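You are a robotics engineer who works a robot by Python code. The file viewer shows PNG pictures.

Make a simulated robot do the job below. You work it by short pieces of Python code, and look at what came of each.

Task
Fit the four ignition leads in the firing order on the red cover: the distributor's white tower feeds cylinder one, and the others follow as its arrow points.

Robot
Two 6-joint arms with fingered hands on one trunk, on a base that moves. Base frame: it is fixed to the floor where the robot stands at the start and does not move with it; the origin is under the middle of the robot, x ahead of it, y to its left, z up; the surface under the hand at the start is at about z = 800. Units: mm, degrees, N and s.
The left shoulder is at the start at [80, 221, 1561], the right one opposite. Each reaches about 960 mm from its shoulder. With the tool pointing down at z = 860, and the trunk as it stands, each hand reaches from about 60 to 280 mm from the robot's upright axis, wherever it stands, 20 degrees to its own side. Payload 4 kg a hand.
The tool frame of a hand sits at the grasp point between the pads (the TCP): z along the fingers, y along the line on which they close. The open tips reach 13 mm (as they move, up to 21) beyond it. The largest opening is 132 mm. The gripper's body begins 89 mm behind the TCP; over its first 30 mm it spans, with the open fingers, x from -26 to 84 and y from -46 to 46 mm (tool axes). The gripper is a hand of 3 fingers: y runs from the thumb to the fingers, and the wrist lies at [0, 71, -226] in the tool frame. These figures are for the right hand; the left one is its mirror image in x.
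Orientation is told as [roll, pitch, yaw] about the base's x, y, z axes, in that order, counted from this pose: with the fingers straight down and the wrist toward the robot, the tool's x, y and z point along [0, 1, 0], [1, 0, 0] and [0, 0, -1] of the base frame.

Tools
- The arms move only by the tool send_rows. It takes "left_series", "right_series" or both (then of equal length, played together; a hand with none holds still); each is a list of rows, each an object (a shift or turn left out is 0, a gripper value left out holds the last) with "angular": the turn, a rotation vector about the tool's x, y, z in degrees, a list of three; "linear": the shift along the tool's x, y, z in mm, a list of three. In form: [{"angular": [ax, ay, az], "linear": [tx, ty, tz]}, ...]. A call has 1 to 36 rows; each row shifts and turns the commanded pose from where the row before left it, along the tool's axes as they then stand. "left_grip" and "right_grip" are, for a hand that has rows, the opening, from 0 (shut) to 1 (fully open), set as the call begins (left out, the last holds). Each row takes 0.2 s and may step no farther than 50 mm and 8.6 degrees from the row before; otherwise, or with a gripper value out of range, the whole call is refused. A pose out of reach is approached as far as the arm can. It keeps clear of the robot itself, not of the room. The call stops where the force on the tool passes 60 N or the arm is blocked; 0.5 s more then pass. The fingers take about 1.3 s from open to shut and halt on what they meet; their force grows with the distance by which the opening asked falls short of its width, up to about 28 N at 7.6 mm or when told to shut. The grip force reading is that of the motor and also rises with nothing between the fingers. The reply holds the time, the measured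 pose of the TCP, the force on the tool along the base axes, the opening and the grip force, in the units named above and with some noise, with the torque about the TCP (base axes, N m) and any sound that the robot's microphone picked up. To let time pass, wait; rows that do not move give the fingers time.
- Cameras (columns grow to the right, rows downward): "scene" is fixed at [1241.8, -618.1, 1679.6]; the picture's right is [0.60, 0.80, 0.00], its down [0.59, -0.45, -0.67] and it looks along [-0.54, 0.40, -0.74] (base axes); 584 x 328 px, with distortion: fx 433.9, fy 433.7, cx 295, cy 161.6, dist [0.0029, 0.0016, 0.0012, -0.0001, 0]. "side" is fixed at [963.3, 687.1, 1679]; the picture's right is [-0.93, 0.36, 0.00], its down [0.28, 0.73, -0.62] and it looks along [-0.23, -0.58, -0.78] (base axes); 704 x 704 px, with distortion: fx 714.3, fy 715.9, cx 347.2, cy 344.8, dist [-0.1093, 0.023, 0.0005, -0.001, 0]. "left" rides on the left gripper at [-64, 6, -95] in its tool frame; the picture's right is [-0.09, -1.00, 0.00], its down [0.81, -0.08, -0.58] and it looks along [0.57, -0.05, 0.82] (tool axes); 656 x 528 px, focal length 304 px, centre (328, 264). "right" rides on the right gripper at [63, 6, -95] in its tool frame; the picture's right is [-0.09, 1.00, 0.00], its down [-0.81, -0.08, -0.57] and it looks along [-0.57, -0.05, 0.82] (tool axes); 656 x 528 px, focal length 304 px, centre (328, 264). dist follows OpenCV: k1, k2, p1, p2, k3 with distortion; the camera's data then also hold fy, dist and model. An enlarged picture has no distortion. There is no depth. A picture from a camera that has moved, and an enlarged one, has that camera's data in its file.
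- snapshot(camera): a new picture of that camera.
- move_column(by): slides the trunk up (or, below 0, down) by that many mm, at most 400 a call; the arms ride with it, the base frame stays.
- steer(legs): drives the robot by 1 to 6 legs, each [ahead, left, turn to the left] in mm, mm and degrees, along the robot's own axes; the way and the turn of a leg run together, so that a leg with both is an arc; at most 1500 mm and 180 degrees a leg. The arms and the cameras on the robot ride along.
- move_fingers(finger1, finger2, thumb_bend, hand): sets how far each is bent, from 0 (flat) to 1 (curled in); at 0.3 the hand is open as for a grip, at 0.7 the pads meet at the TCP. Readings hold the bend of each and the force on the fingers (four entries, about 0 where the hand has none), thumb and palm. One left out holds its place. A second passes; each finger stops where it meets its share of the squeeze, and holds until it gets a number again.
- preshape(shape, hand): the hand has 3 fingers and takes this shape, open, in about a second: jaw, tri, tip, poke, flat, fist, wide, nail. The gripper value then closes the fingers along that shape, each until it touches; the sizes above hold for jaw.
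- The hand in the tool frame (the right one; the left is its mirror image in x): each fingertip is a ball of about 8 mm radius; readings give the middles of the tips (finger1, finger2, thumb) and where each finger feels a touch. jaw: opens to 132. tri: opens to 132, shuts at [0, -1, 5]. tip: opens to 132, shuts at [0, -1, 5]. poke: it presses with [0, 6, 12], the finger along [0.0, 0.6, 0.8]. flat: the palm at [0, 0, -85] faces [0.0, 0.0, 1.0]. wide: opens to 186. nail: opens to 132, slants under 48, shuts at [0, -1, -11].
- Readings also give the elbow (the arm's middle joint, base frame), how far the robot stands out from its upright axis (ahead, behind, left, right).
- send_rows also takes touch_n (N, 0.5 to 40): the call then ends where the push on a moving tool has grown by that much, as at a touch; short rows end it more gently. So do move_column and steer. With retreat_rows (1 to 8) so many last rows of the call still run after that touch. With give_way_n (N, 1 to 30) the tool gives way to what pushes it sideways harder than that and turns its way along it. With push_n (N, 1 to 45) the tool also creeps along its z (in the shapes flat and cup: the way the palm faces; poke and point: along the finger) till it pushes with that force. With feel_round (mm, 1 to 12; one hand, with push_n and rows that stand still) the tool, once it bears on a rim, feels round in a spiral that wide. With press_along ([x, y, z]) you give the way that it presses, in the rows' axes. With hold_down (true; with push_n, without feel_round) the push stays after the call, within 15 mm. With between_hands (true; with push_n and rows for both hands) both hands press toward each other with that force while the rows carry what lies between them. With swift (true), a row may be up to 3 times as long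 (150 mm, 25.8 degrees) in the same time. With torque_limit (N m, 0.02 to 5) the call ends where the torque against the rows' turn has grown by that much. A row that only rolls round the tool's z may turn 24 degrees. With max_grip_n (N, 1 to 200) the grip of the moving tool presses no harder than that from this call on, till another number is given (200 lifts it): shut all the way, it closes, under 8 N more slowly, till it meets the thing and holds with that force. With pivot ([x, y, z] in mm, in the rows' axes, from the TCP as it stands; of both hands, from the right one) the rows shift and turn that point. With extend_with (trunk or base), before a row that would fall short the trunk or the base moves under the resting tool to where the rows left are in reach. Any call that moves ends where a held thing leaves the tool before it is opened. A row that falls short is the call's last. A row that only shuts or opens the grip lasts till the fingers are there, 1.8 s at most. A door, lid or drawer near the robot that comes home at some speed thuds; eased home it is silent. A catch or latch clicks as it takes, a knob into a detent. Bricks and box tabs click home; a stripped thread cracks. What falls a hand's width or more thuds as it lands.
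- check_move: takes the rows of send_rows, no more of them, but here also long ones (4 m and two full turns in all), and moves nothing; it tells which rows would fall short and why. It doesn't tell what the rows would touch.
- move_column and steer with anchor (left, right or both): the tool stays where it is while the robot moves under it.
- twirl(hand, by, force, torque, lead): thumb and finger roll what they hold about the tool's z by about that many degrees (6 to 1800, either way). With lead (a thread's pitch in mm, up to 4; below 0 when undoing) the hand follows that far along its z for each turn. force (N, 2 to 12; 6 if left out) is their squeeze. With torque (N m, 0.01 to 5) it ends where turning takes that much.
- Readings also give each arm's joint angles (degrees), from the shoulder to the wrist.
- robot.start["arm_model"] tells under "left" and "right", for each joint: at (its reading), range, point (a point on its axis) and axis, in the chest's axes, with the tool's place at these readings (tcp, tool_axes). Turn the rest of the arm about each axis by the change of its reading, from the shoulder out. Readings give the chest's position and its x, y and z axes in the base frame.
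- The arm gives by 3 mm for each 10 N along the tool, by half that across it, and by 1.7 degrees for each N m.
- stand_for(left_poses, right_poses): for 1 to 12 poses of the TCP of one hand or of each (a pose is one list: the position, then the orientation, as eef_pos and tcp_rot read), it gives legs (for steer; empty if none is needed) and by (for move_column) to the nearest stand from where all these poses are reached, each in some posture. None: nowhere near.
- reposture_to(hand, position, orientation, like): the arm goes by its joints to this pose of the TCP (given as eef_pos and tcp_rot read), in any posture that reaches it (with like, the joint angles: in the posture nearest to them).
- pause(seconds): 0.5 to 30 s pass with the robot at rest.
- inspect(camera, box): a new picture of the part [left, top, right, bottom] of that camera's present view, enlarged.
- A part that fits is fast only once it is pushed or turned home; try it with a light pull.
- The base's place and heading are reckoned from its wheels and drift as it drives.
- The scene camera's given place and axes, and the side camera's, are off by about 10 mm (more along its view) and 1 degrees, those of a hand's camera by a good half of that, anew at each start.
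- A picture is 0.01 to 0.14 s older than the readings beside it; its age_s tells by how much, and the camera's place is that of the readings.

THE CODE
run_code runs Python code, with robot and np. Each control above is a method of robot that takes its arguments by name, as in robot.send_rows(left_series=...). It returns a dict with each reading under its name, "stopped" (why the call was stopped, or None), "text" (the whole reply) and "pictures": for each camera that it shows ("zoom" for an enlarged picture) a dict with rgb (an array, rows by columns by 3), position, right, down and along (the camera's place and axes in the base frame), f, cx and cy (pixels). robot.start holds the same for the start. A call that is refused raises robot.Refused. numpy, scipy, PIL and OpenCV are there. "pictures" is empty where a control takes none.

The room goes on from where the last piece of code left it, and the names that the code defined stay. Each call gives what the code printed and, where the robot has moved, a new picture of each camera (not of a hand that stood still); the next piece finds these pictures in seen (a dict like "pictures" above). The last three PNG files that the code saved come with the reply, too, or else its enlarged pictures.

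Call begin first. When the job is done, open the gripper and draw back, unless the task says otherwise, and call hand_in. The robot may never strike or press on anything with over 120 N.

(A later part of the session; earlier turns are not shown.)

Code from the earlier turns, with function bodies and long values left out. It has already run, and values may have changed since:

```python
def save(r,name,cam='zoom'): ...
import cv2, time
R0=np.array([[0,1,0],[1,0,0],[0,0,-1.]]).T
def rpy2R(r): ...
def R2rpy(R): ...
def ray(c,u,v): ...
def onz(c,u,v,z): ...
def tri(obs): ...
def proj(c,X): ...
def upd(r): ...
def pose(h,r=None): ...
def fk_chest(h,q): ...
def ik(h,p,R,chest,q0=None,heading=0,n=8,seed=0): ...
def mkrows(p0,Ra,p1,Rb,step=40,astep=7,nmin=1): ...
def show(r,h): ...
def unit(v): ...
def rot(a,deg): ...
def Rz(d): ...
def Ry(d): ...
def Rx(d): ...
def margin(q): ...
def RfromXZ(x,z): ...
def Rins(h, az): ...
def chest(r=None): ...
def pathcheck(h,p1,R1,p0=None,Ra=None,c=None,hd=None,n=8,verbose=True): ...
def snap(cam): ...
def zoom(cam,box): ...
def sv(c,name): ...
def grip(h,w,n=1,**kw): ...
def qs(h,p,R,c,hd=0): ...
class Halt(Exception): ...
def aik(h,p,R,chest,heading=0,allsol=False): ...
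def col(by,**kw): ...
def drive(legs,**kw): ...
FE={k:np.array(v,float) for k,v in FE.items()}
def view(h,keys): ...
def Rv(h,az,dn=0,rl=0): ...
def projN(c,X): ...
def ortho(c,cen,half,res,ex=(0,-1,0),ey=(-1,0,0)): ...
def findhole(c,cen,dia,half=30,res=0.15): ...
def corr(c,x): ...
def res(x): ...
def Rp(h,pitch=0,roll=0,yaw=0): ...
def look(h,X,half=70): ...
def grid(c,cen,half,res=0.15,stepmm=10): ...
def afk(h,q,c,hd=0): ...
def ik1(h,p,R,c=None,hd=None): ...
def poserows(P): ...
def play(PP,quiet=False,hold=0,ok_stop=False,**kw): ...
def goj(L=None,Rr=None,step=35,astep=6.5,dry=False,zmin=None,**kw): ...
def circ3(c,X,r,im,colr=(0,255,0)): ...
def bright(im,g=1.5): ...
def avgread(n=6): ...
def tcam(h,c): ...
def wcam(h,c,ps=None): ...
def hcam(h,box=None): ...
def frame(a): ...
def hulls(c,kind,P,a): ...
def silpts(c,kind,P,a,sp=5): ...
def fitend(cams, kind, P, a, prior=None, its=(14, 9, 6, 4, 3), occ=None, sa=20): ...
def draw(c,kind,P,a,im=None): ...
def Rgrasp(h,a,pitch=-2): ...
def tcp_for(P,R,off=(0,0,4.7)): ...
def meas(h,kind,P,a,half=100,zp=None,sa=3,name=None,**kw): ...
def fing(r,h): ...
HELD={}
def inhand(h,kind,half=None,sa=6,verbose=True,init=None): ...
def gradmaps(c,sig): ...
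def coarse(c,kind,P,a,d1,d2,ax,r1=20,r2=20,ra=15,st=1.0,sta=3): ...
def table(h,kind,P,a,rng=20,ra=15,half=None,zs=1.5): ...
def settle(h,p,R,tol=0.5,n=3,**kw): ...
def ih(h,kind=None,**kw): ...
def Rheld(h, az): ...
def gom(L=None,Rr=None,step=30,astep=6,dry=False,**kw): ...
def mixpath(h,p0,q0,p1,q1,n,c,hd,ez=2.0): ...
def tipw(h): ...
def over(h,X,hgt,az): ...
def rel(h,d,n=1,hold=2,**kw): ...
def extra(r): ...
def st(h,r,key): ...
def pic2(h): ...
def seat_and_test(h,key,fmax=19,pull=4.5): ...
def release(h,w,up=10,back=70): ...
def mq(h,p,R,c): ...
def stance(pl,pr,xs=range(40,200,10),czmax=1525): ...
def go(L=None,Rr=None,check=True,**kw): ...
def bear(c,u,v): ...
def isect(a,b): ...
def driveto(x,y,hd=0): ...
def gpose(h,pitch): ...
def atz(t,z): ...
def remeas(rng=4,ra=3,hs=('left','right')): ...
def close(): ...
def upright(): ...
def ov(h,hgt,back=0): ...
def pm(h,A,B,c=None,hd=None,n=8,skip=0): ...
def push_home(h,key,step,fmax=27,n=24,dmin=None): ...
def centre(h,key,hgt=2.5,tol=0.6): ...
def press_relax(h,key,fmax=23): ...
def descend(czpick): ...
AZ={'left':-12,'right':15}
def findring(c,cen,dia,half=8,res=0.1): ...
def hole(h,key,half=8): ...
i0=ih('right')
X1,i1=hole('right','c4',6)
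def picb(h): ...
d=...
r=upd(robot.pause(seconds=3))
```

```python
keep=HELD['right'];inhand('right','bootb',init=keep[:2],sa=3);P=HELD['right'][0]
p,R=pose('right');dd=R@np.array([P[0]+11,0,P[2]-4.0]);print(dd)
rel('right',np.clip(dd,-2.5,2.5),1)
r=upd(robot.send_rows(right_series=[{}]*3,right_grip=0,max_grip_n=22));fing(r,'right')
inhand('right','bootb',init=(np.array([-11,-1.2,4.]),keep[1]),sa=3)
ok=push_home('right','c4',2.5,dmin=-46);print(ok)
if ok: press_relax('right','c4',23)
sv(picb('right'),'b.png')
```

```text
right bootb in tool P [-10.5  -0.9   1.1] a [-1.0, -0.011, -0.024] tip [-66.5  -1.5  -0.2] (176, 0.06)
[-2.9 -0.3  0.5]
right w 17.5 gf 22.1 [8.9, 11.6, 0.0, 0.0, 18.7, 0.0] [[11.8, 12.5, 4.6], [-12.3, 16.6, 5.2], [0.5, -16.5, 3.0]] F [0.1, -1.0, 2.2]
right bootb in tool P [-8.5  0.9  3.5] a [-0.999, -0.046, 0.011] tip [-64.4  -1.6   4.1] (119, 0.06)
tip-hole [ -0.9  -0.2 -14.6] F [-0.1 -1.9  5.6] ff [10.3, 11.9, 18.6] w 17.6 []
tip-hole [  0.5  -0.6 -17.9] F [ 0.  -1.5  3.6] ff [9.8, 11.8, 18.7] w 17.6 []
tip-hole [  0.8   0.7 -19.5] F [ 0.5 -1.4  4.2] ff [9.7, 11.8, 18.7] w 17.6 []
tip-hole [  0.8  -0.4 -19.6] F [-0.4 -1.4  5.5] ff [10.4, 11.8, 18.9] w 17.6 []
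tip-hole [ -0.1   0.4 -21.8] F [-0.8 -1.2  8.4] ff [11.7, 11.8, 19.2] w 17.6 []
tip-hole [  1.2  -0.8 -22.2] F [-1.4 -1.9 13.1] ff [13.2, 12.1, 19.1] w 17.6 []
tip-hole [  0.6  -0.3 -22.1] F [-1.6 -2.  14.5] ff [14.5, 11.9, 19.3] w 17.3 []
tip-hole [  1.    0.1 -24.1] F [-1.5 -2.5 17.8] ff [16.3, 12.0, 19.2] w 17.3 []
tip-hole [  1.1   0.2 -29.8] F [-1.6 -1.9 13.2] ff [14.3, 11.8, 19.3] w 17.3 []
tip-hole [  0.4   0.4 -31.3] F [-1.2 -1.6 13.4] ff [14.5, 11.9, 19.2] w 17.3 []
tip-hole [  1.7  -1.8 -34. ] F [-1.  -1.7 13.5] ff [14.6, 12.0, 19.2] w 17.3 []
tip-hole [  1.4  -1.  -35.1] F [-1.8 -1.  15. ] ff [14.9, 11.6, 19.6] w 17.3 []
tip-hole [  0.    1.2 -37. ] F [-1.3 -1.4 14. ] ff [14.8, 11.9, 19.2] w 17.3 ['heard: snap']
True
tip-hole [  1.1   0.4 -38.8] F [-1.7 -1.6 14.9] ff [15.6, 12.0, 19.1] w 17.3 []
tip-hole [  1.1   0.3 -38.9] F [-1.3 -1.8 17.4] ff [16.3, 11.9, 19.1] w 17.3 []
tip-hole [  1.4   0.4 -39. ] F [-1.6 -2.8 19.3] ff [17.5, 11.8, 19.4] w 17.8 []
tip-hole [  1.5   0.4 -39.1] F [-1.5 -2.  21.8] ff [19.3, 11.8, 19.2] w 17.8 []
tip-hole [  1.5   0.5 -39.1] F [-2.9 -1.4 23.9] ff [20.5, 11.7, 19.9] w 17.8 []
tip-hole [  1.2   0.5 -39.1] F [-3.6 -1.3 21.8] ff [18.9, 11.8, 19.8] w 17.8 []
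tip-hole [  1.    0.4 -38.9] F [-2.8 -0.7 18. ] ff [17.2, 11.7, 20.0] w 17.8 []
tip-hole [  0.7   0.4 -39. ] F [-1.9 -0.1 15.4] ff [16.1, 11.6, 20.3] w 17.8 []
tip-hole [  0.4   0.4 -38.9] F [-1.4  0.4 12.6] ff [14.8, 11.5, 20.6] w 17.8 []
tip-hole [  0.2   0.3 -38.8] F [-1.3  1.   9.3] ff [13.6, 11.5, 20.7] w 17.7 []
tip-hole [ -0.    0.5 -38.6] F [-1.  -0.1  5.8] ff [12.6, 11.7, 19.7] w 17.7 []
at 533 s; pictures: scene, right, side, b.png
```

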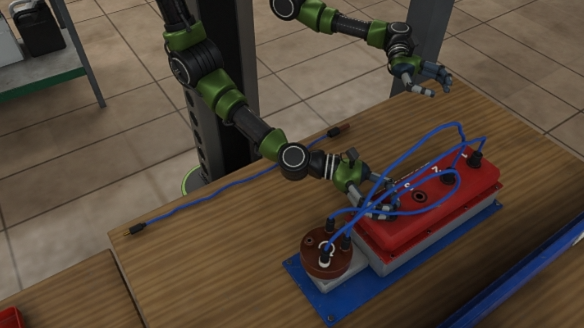

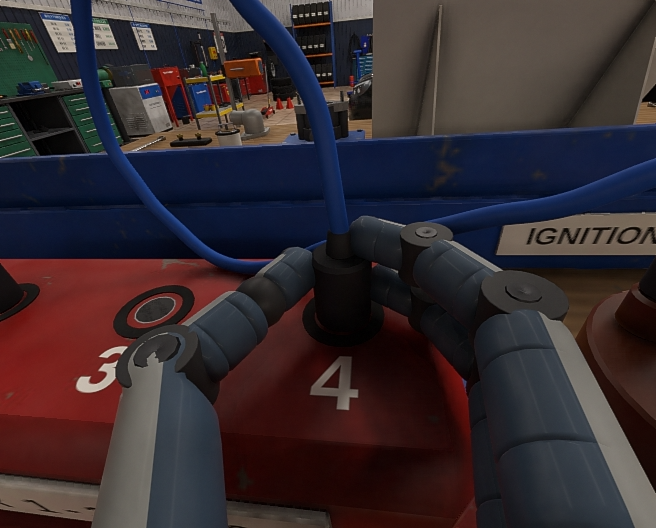

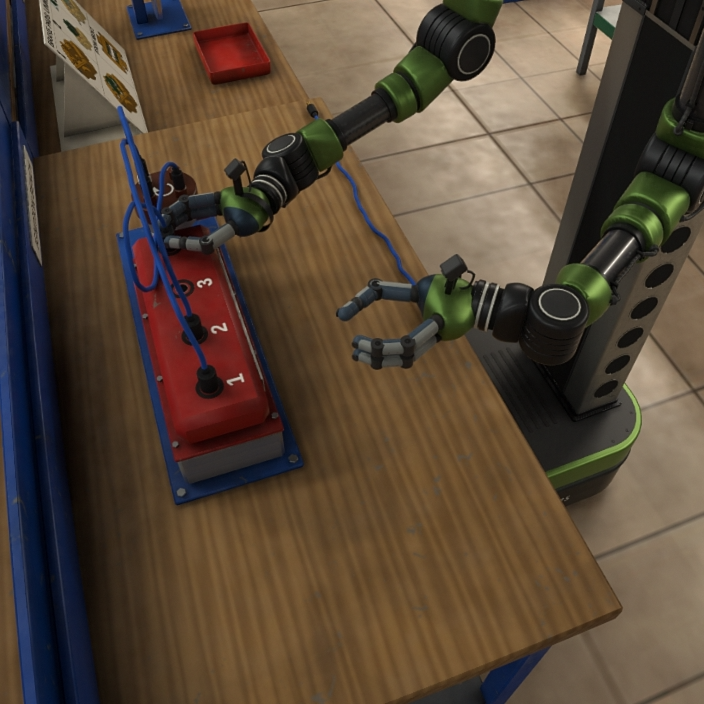

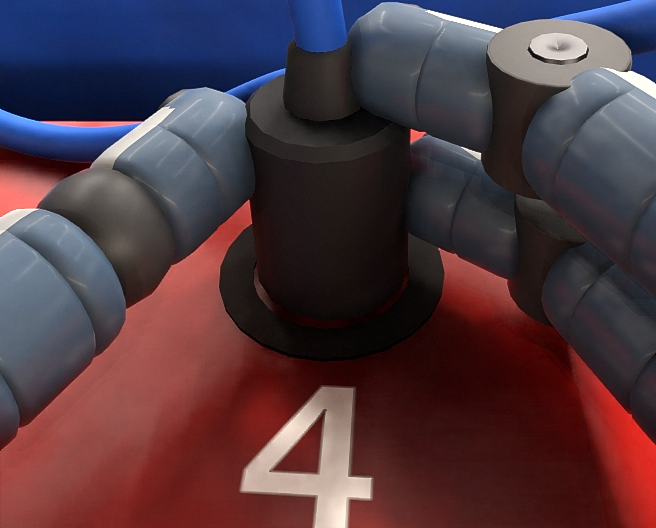

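```python
release('right',44,up=8,back=80)
go(L=([750,130,1020],Rins('left',0)),Rr=([760,-290,1020],Rins('right',0)),step=20,astep=4,quiet=True,left_grip=60/132,right_grip=60/132)
sv(bright(look('right',[905,-265,955],70)['rgb'],1.7),'a.png')
col(1570-chest()[0][2]);c=chest()[0]
go(L=([715,c[1]+260,975],Ry(-40)@R0),Rr=([715,c[1]-300,975],Ry(-40)@R0),quiet=True)
for c in ([40,-240,1520],[40,-240,1525],[35,-230,1520],[30,-230,1520]):
    print(c,mq('left',[562,22,815],R0,np.array(c,float)),mq('right',[545,-550,815],R0,np.array(c,float)))
driveto(38,-235)
cl,cr=hcam('left'),hcam('right');print(projN(cl,[562,33,812]),projN(cr,[545,-560,809]))
```

```text
released F [0.2, 1.1, 0.6] 46.1 []
t 540.7 stopped None | right pos [839.7, -130.4, 975.6] rot [89.9, -0.6, -83.8] F [0.4, -0.3, 0.3] T [0.02, 0.0, -0.01] w 45.6 gf 0.0 q [-13.9, -0.8, 0.0, 83.2, 101.1, -33.1, -13.9]
col None [186.7, -91.5, 1570.2] [750.5, 128.4, 1154.4] [759.8, -289.9, 1153.8]
[40, -240, 1520] 7.81460404842943 6.150196352383119
[40, -240, 1525] 8.626702241665221 7.550790872405372
[35, -230, 1520] 8.710844114659494 7.509966312292846
[30, -230, 1520] 7.148198281312567 8.531612248840588
drive None [37.9, -228.6, 0.1] [567.8, 27.1, 976.3] [568.0, -536.2, 976.2]
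[467.3 184.2] [166.8 225.9]
at 551 s; pictures: scene, right, left, side, a.png
```

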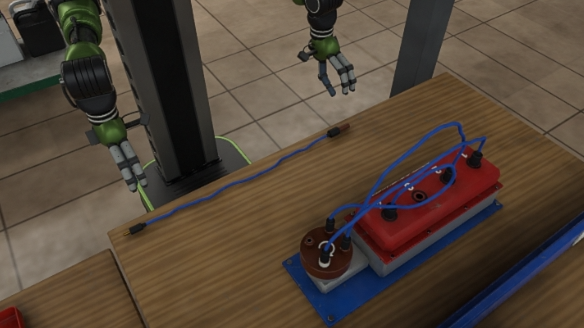

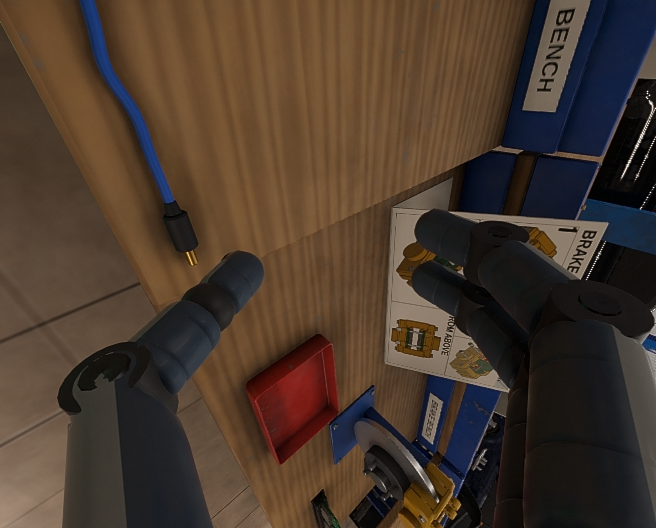

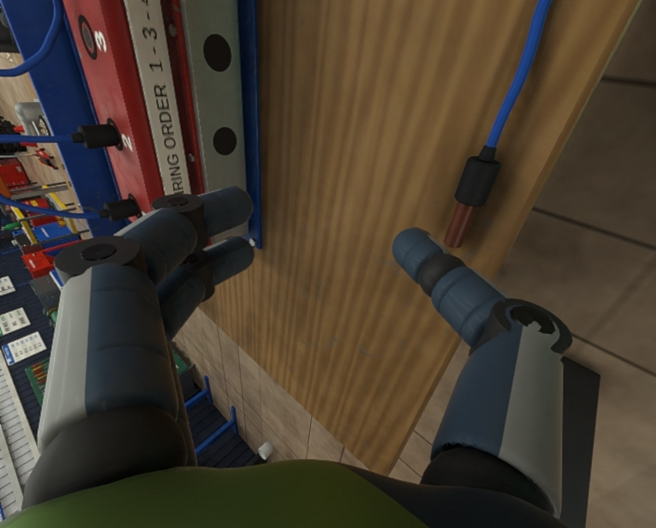

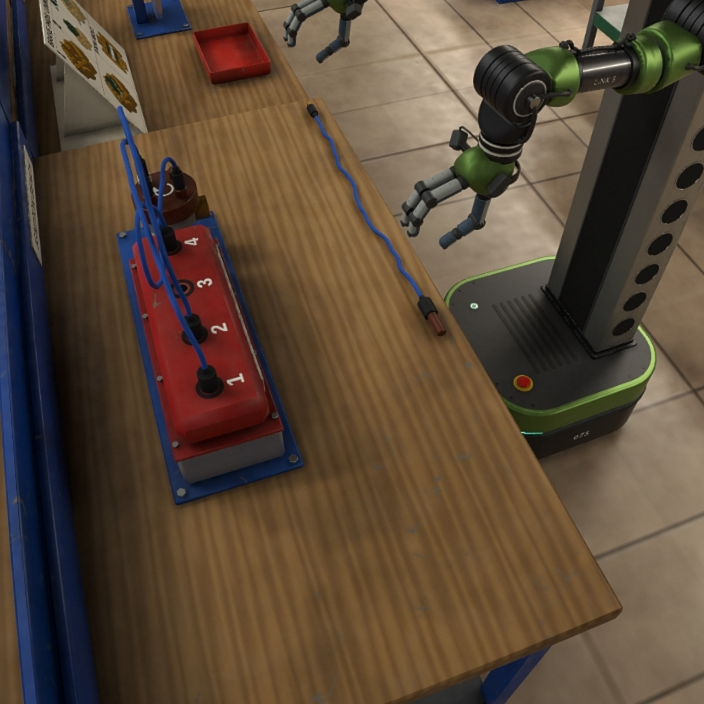

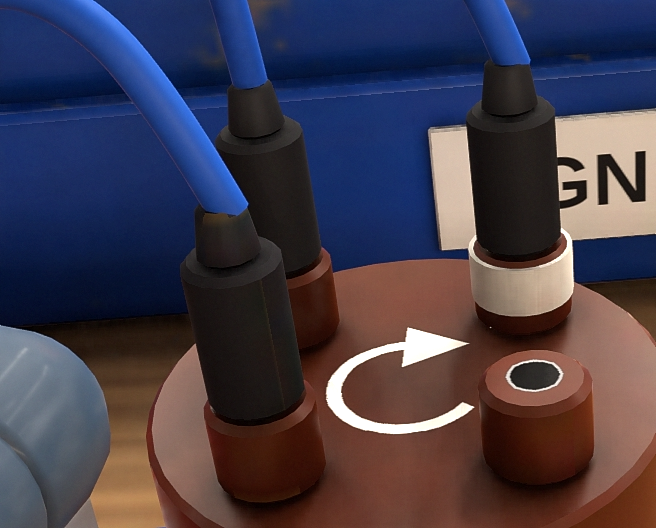

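```python
E={'left':['boot',onz(cl,477,183,812),[0,1,0]],'right':['plug',onz(cr,181,232,809),[0,-1,0]]};print(E)
go(L=atz(gpose('left',-8),872),Rr=atz(gpose('right',-8),872),hold=2,quiet=True)
remeas(10,9)
descend(1521)
```

```text
{'left': ['boot', array([555.6,  30. , 812. ]), [0, 1, 0]], 'right': ['plug', array([ 552.5, -568.6,  809. ]), [0, -1, 0]]}
left boot score 0.83 P [557.4  29.8 808.5] a [-0.0, 1.0, 0.024] (174, 0.06) 174 in tool [ 9.9 -5.3 60. ] [1.0, 0.007, -0.025]
right plug score 0.88 P [ 554.3 -569.3  808.3] a [-0.027, -1.0, -0.011] (146, 0.07) 146 in tool [-13.   -9.1  62.6] [-0.999, -0.034, 0.009]
col None [42.9, -234.7, 1521.3] [559.2, 18.7, 827.8] [552.5, -558.7, 826.7]
left boot score 0.83 P [557.9  29.6 810.2] a [0.002, 1.0, 0.02] (178, 0.06) 177 in tool [10.5 -3.  17.1] [1.0, -0.002, -0.021]
right plug score 0.93 P [ 551.5 -569.1  808.5] a [-0.03, -1.0, -0.01] (154, 0.08) 154 in tool [-10.4  -2.1  17.9] [-1.0, 0.001, 0.009]
t 557.5 stopped None | left pos [556.8, 17.8, 822.1] rot [0.3, -0.3, 0.2] F [0.4, -0.2, 0.4] T [-0.03, 0.0, -0.04] w 36.5 gf 0.1 q [3.5, 25.3, 0.0, 45.4, -2.3, -110.1, -3.2]
t 557.5 stopped None | right pos [552.0, -558.0, 821.5] rot [0.0, -0.6, -1.8] F [-0.4, 0.7, -0.6] T [0.01, 0.06, 0.02] w 28.0 gf 0.1 q [12.1, 26.3, 0.0, 43.8, -6.8, -108.7, -10.2]
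left boot score 0.93 P [556.7  29.1 811. ] a [0.004, 1.0, 0.022] (180, 0.06) 180 in tool [11.2 -0.1 11.2] [1.0, 0.008, -0.016]
right plug score 0.91 P [ 551.8 -568.6  808.9] a [-0.03, -1.0, -0.008] (156, 0.07) 157 in tool [-10.6   0.   12.6] [-1.0, 0.001, 0.008]
t 559.3 stopped None | left pos [558.0, 17.3, 814.5] rot [-0.2, -0.8, -0.1] F [-0.1, 0.3, -0.2] T [0.01, -0.02, 0.0] w 36.5 gf 0.0 q [3.5, 25.9, 0.0, 43.3, -2.4, -108.3, -3.8]
left w 36.5 gf 0.0 [0.1, 0.0, 0.0, 0.0, 0.1, 0.0] [[-11.8, 25.6, 4.7], [11.7, 26.3, 5.3], [-0.1, -27.4, 3.8]] F [-0.1, 0.3, -0.2]
t 563.2 stopped stopped in row 17 (right hand): the force on the tool changed by as much as was asked; the commanded pose now lies on the row's line, as far along as the tool got | right pos [552.2, -559.7, 816.4] rot [0.0, -0.6, -1.8] F [-0.1, -0.5, 2.2] T [0.02, 0.04, 0.0] w 26.3 gf 0.1 q [12.1, 27.4, 0.0, 40.6, -6.7, -106.8, -10.0]
right w 26.3 gf 0.1 [0.0, 0.1, 0.1, 0.0, 1.9, 0.0] [[12.6, 21.8, 5.1], [-12.1, 22.3, 5.9], [0.6, -22.8, 5.4]] F [-0.1, -0.5, 2.2]
left boot score 0.75 P [558.2  28.8 810.3] a [0.004, 1.0, 0.019] (176, 0.06) 176 in tool [11.2 -0.1  4.2] [1.0, -0.001, -0.019]
right plug score 0.82 P [ 551.5 -570.1  810.5] a [-0.031, -0.999, -0.01] (151, 0.06) 151 in tool [-10.4  -0.5   5.9] [-1.0, 0.0, 0.01]
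at 563 s; pictures: scene, right, left, side, a.png
```

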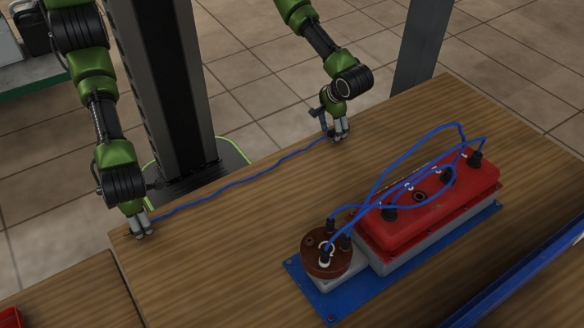

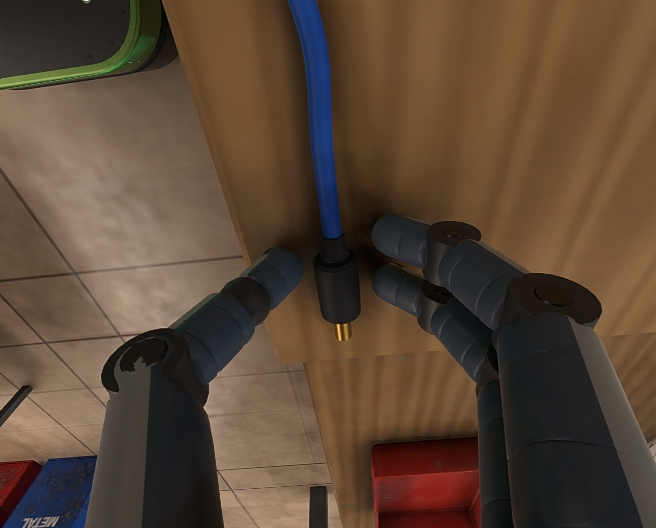

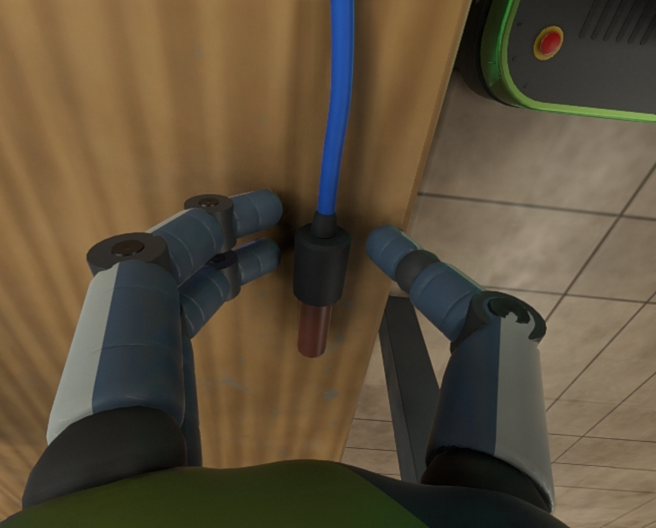

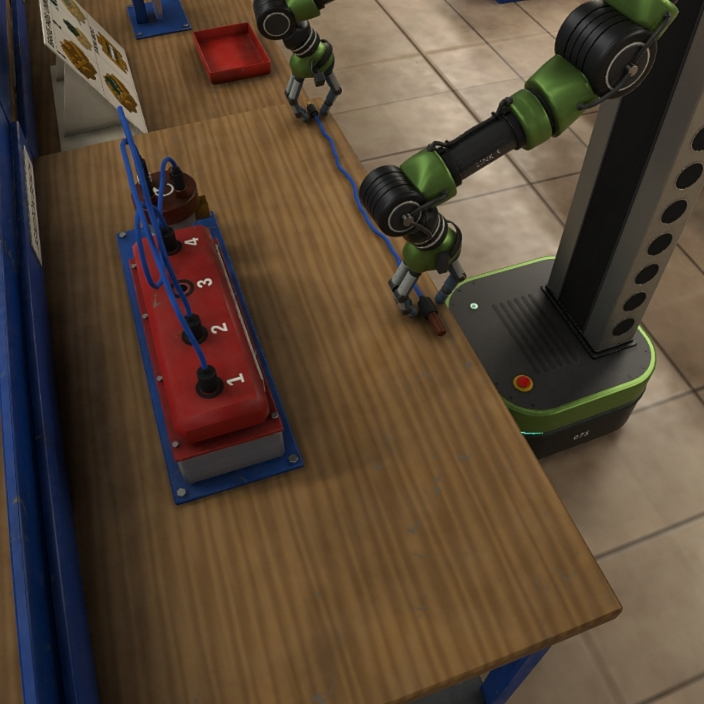

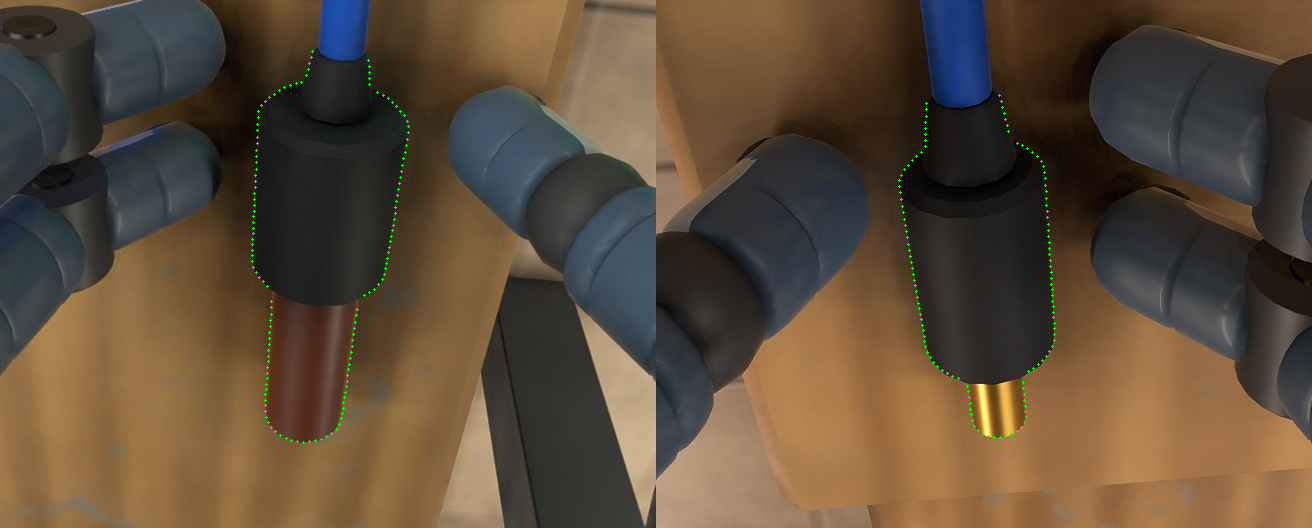

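```python
GF={'boot':13,'plug':10}
close()
```

```text
right w 12.1 gf 10.6 [3.3, 5.3, 0.1, 0.0, 9.0, 0.1] [[11.6, 12.6, 4.5], [-11.0, 16.6, 6.1], [-0.2, -12.7, 2.8]] F [0.0, -0.4, 0.8]
right plug in tool P [-10.3   1.2   5.6] a [-0.999, -0.032, 0.021] tip [-41.3   0.2   6.2] (123, 0.06)
left w 16.7 gf 12.7 [4.2, 5.2, 0.1, 0.0, 10.4, 0.1] [[-11.8, 10.1, 5.5], [12.0, 17.6, 4.3], [-0.5, -19.0, 3.3]] F [0.4, 0.3, 0.3]
left boot in tool P [12.  -1.   5.2] a [1.0, 0.012, -0.002] tip [68.  -0.3  5.1] (154, 0.08)
col None [44.0, -235.3, 1532.1] [558.3, 17.1, 827.5] [551.9, -558.8, 826.7]
left w 15.9 gf 13.0 [5.0, 5.7, 0.1, 0.0, 12.0, 0.0] [[-11.8, 10.1, 5.5], [12.0, 17.6, 4.3], [-0.5, -19.0, 3.3]] F [-1.0, -0.9, -0.3]
right w 12.7 gf 9.9 [4.0, 5.1, 0.0, 0.0, 9.9, 0.1] [[11.6, 12.6, 4.5], [-11.0, 16.6, 6.1], [-0.2, -12.7, 2.8]] F [0.3, 0.3, 0.1]
left boot in tool P [12.3 -0.9  5.7] a [1.0, 0.009, 0.005] tip [68.3 -0.4  6. ] (153, 0.08)
right plug in tool P [-10.6   2.    5.2] a [-1.0, -0.03, 0.003] tip [-41.6   1.    5.3] (124, 0.07)
at 569 s; pictures: scene, right, left, side, a.png
```

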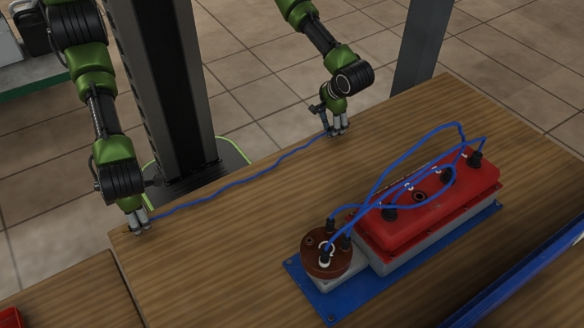

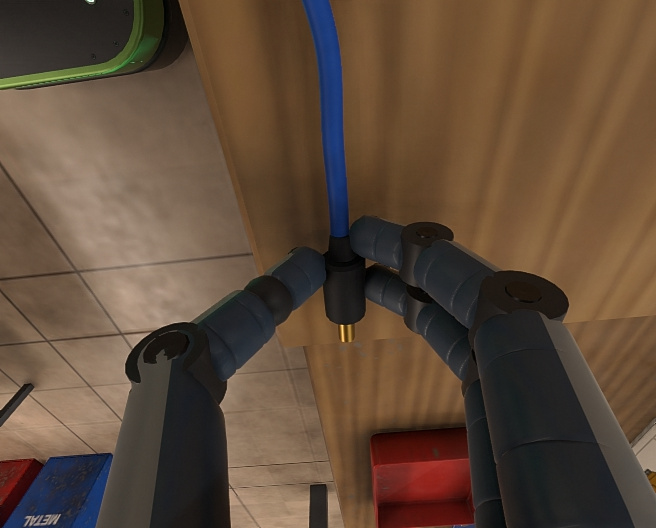

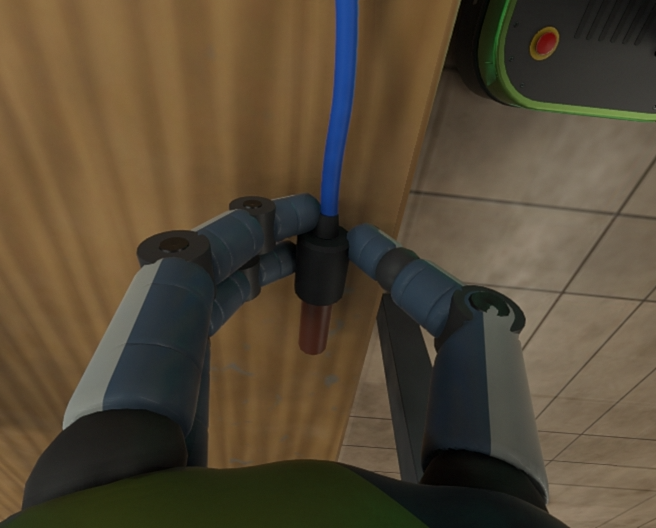

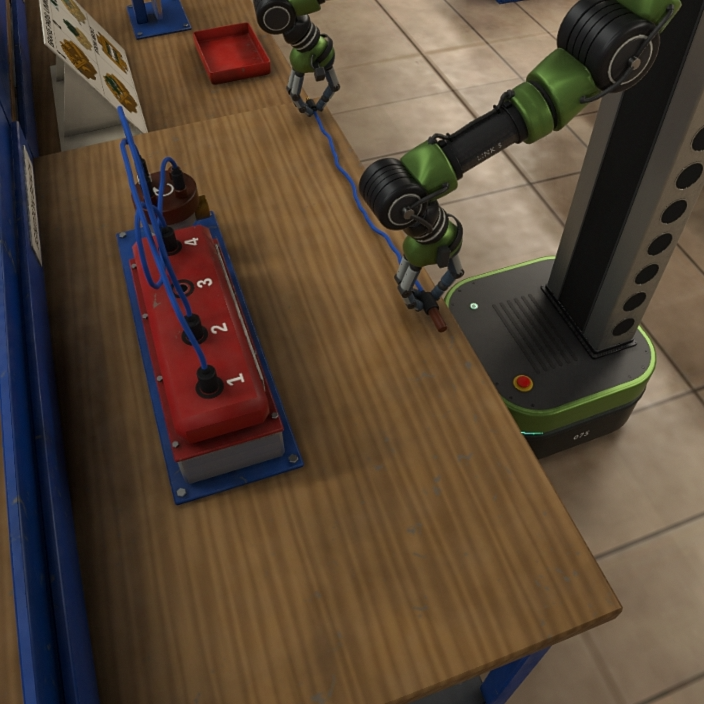

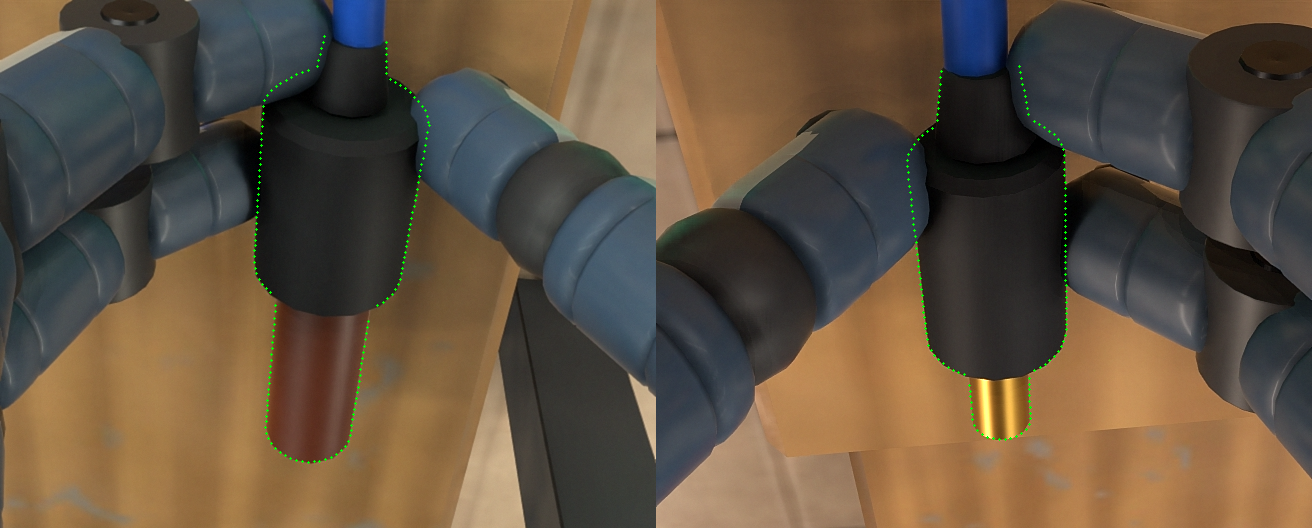

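```python
upright()
driveto(186,-135)
col(1434-chest()[0][2])
AZ={'left':0,'right':28};KEY={'left':'c3','right':'tA'};FE['tA'][2]=940.3;FE['c3'][2]=935.3
print(FE['tA'],FE['c3'])
go(L=over('left',FE['c3']+[-140,70,0],35,0),Rr=ov('right',30,100),step=15,astep=3,quiet=True)
r=go(Rr=ov('right',24,12),step=10,hold=2,touch_n=5);fing(r,'left');fing(r,'right')
i0=ih('right')
X1,i1=hole('right','tA',18);sv(np.hstack([i0,i1]),'a.png');print(tipw('right'))
```

```text
col None [44.4, -234.3, 1578.5] [557.6, 17.2, 872.4] [552.5, -558.6, 871.8]
t 577.8 stopped None | left pos [613.4, -20.0, 1134.1] rot [-89.9, 0.6, 90.3] F [0.0, 0.7, -0.7] T [0.02, 0.04, -0.01] w 15.9 gf 12.4 q [13.2, -15.1, 0.0, 99.2, 95.0, -53.2, -7.3]
t 577.8 stopped None | right pos [613.5, -449.3, 1134.5] rot [89.9, -1.8, -89.7] F [0.3, -0.3, -0.3] T [-0.06, 0.01, -0.01] w 12.8 gf 9.6 q [13.8, -15.2, 0.0, 99.9, 92.3, -54.1, -6.9]
left w 15.9 gf 12.4 [3.9, 5.8, 0.0, 0.0, 11.8, 0.0] [[-11.8, 10.1, 5.5], [11.2, 16.1, 5.2], [-0.5, -19.0, 3.3]] F [0.0, 0.7, -0.7]
right w 12.8 gf 9.6 [3.2, 5.5, 0.0, 0.0, 9.4, 0.0] [[11.6, 12.6, 4.5], [-11.0, 16.6, 6.1], [-0.2, -12.7, 2.8]] F [0.3, -0.3, -0.3]
left boot in tool P [11.7 -0.8  5.4] a [1.0, 0.022, -0.018] tip [67.7  0.4  4.4] (139, 0.07)
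right plug in tool P [-11.3   2.1   5.6] a [-0.999, -0.015, -0.03] tip [-42.3   1.6   4.7] (109, 0.04)
drive None [184.9, -140.2, 0.1] [760.9, 73.8, 1134.7] [760.6, -355.2, 1135.6]
col None [189.4, -140.4, 1434.2] [760.6, 74.1, 990.4] [763.0, -354.1, 989.9]
[ 875.9 -292.6  940.3] [925.2 -28.  935.3]
t 590.1 stopped None | right pos [859.7, -297.0, 1006.2] rot [91.9, -1.0, -62.0] F [0.8, 0.8, 0.0] T [-0.03, -0.04, 0.0] w 12.8 gf 9.8 q [14.0, 9.5, 0.0, 74.9, 91.6, -81.9, -7.8]
left w 15.9 gf 12.9 [4.4, 5.7, 0.0, 0.0, 11.6, 0.1] [[-11.8, 10.1, 5.5], [11.2, 16.1, 5.2], [-0.5, -19.0, 3.3]] F [0.2, -0.5, -1.2]
right w 12.8 gf 9.8 [3.5, 5.1, 0.0, 0.1, 9.2, 0.0] [[11.6, 12.6, 4.5], [-11.0, 16.6, 6.1], [-0.2, -12.7, 2.8]] F [0.8, 0.8, 0.0]
right plug in tool P [-11.3   2.    5.4] a [-0.999, -0.02, -0.035] tip [-42.3   1.3   4.4] (110, 0.05)
tA seen at [ 881.1 -295.3  940.3] ring 9.80 score 24.3 prev [ 875.9 -292.6  940.3]
(array([ 865.8, -296.1,  964.1]), array([-0.,  0., -1.]))
at 590 s; pictures: scene, right, left, side, a.png
```

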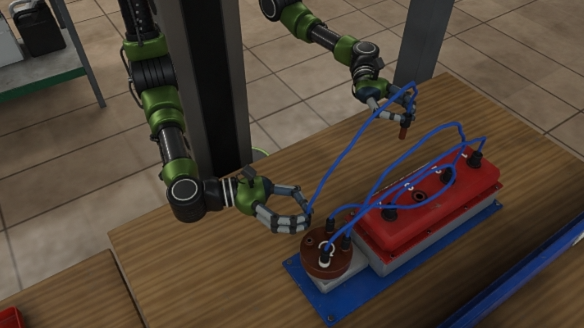

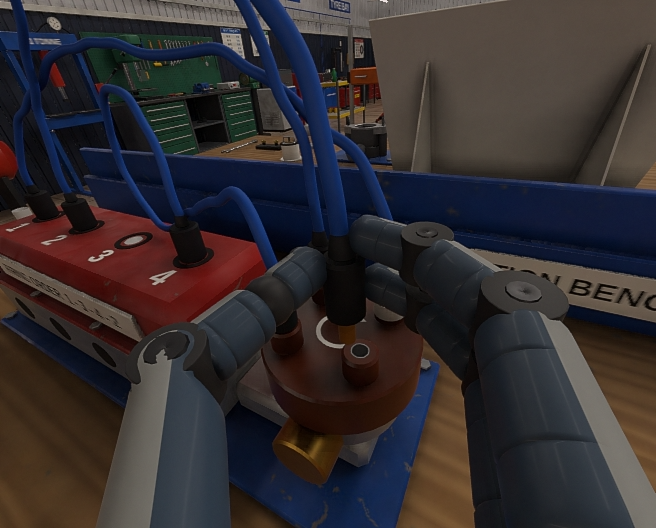

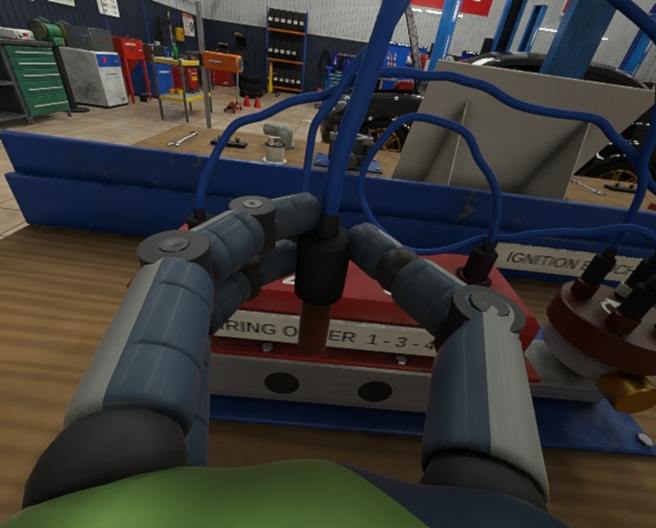

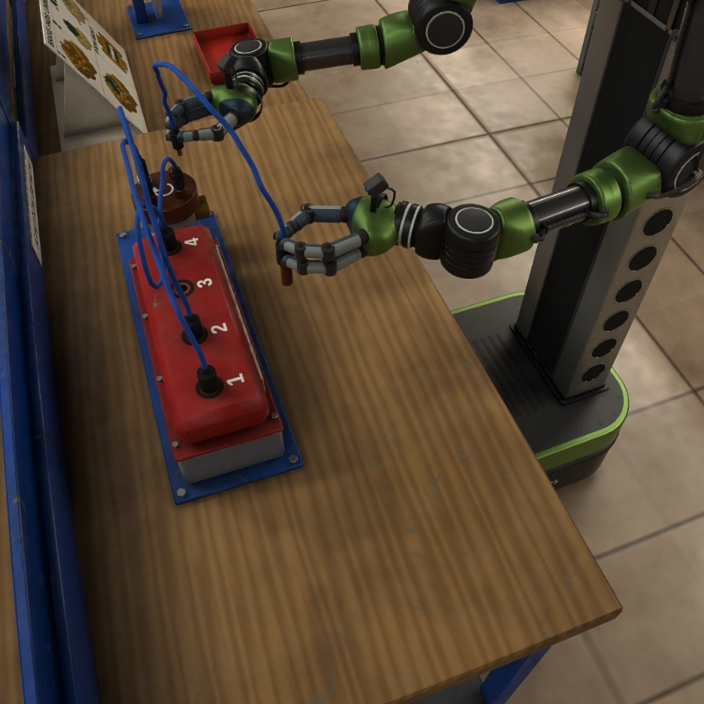

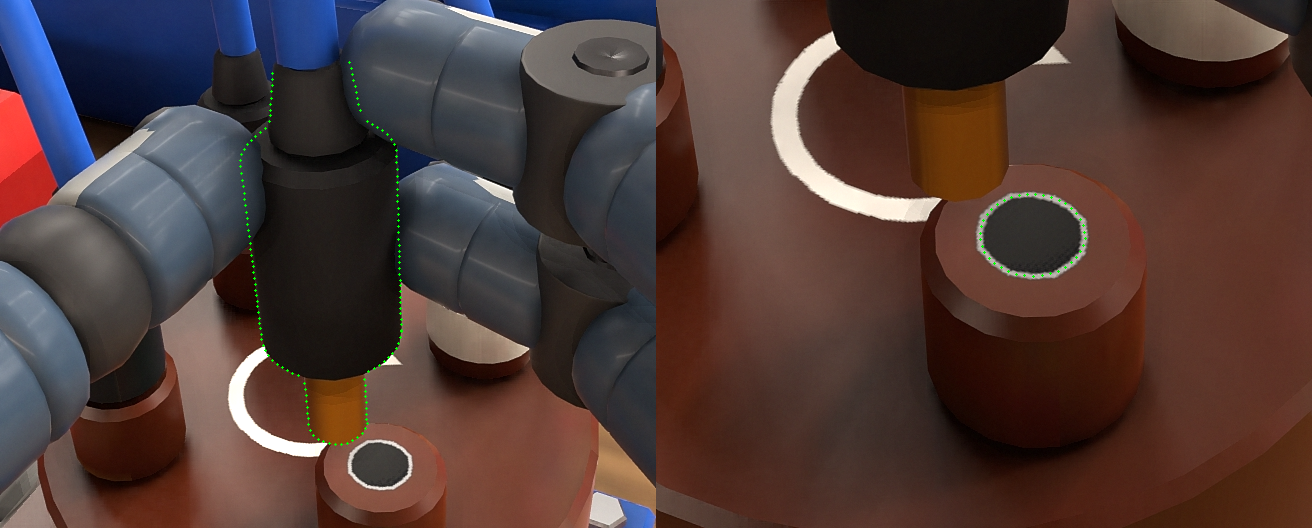

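```python
d=X1-FE['tA'];d[2]=0
for k in FE: FE[k]=FE[k]+d
go(Rr=ov('right',14,0),step=5,hold=2,touch_n=5,quiet=True);ih('right')
X1,i1=hole('right','tA',6);FE['tA']=X1.copy()
go(Rr=ov('right',5,0),step=4,hold=1,touch_n=3,quiet=True);ih('right');centre('right','tA',3,0.5)
sv(np.hstack([pic2('right'),cv2.resize(bright(zoom('scene',[286,216,334,264])['rgb']),(943,528))]),'a.png')
sv(bright(zoom('side',[144,132,204,192])['rgb']),'b.png')
```

```text
right plug in tool P [-11.2   2.    5.4] a [-0.999, -0.021, -0.035] tip [-42.2   1.3   4.3] (109, 0.05)
tA seen at [ 880.7 -296.4  940.3] ring 9.80 score 24.3 prev [ 881.1 -295.3  940.3]
right plug in tool P [-11.3   1.9   5.5] a [-0.999, -0.02, -0.036] tip [-42.3   1.3   4.4] (117, 0.05)
tip-hole [-1.4 -0.6  4.4] F [ 0.2 -0.7  0. ] ff [3.4, 5.0, 9.3] w 12.8 []
at 599 s; pictures: scene, right, side, a.png, b.png
```

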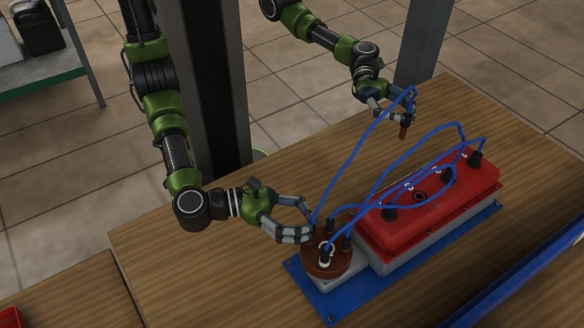

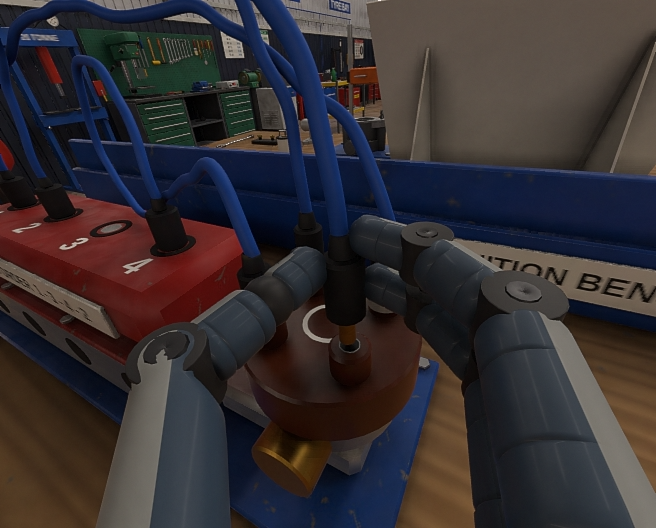

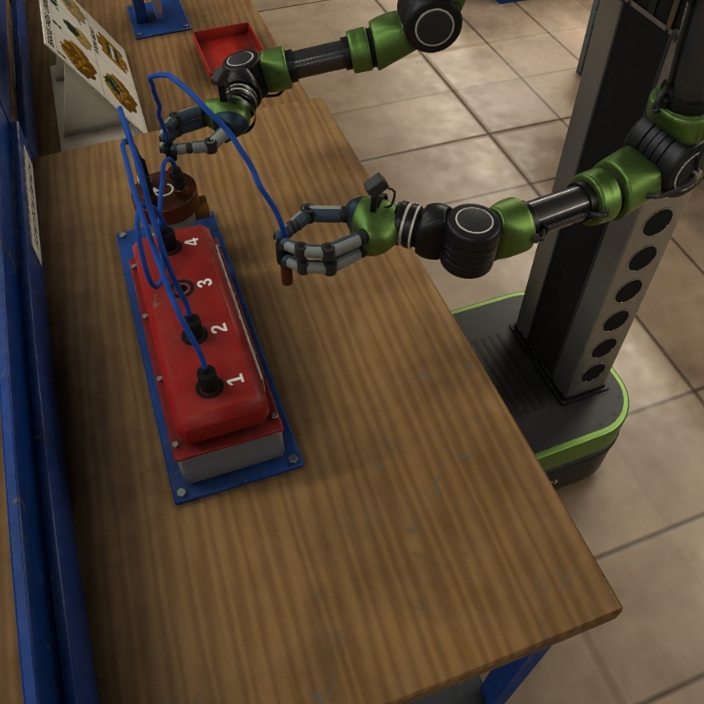

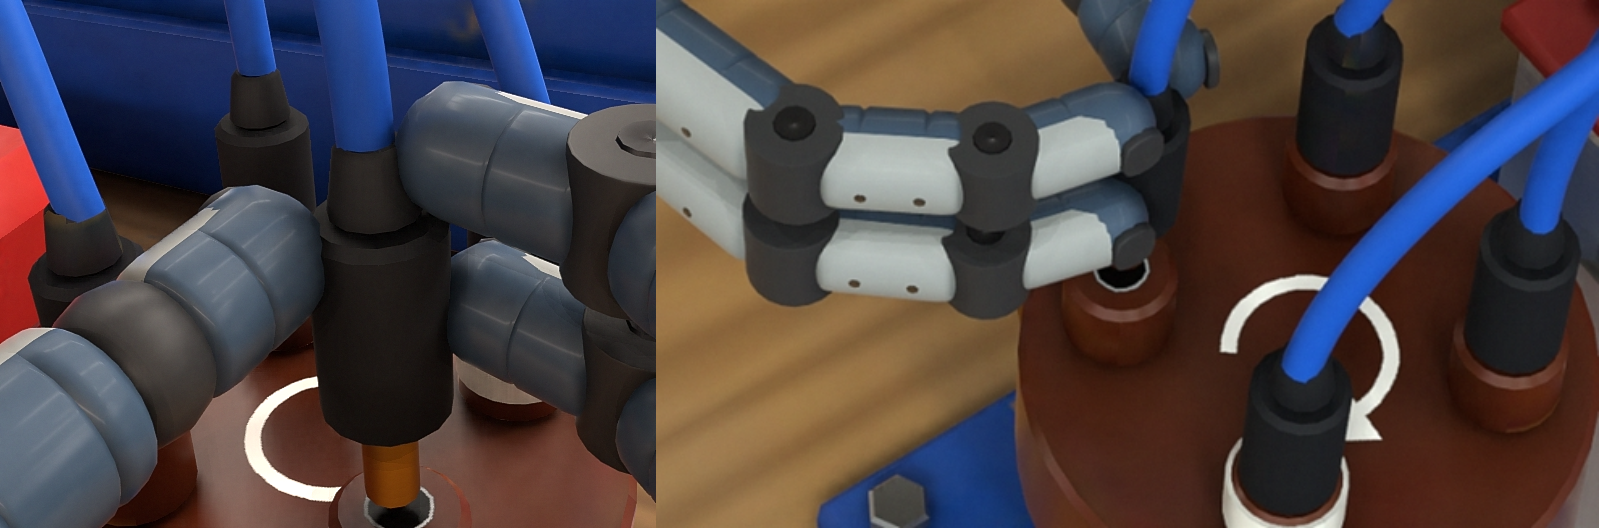

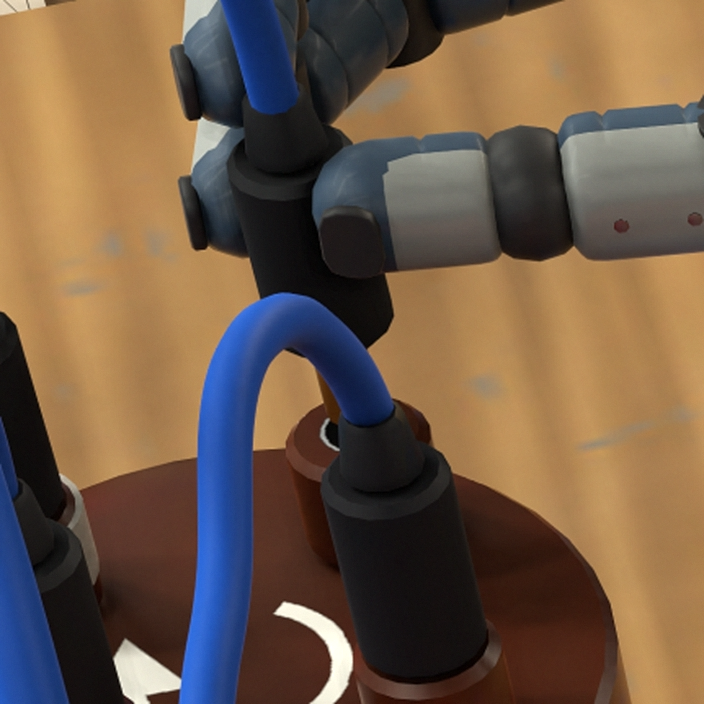

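```python
FE['tA']+=[0.2,-0.3,0];centre('right','tA',2.0,0.55)
r=rel('right',[0,0,-6],5,touch_n=4);F,d=st('right',r,'tA')
for i in range(4):
    if r['stopped'] or np.linalg.norm(F)>3.8 or d[2]<-7: break
    r=rel('right',[0,0,-1.5],2,touch_n=4);F,d=st('right',r,'tA')
sv(picb('right'),'a.png');sv(bright(zoom('scene',[286,216,334,264])['rgb']),'c.png')
```

```text
tip-hole [0.4 0.  1.3] F [ 0.3 -0.2 -0.2] ff [3.4, 5.0, 9.3] w 12.8 []
tip-hole [ 0.9  0.6 -1.4] F [-0.7 -0.2  1.1] ff [3.6, 5.4, 9.4] w 12.8 ["stopped in row 6 (right hand): the force on the tool changed by as much as was asked; the commanded pose now lies on the row's line, as far along as the tool got"]
at 602 s; pictures: scene, right, side, a.png, c.png
```

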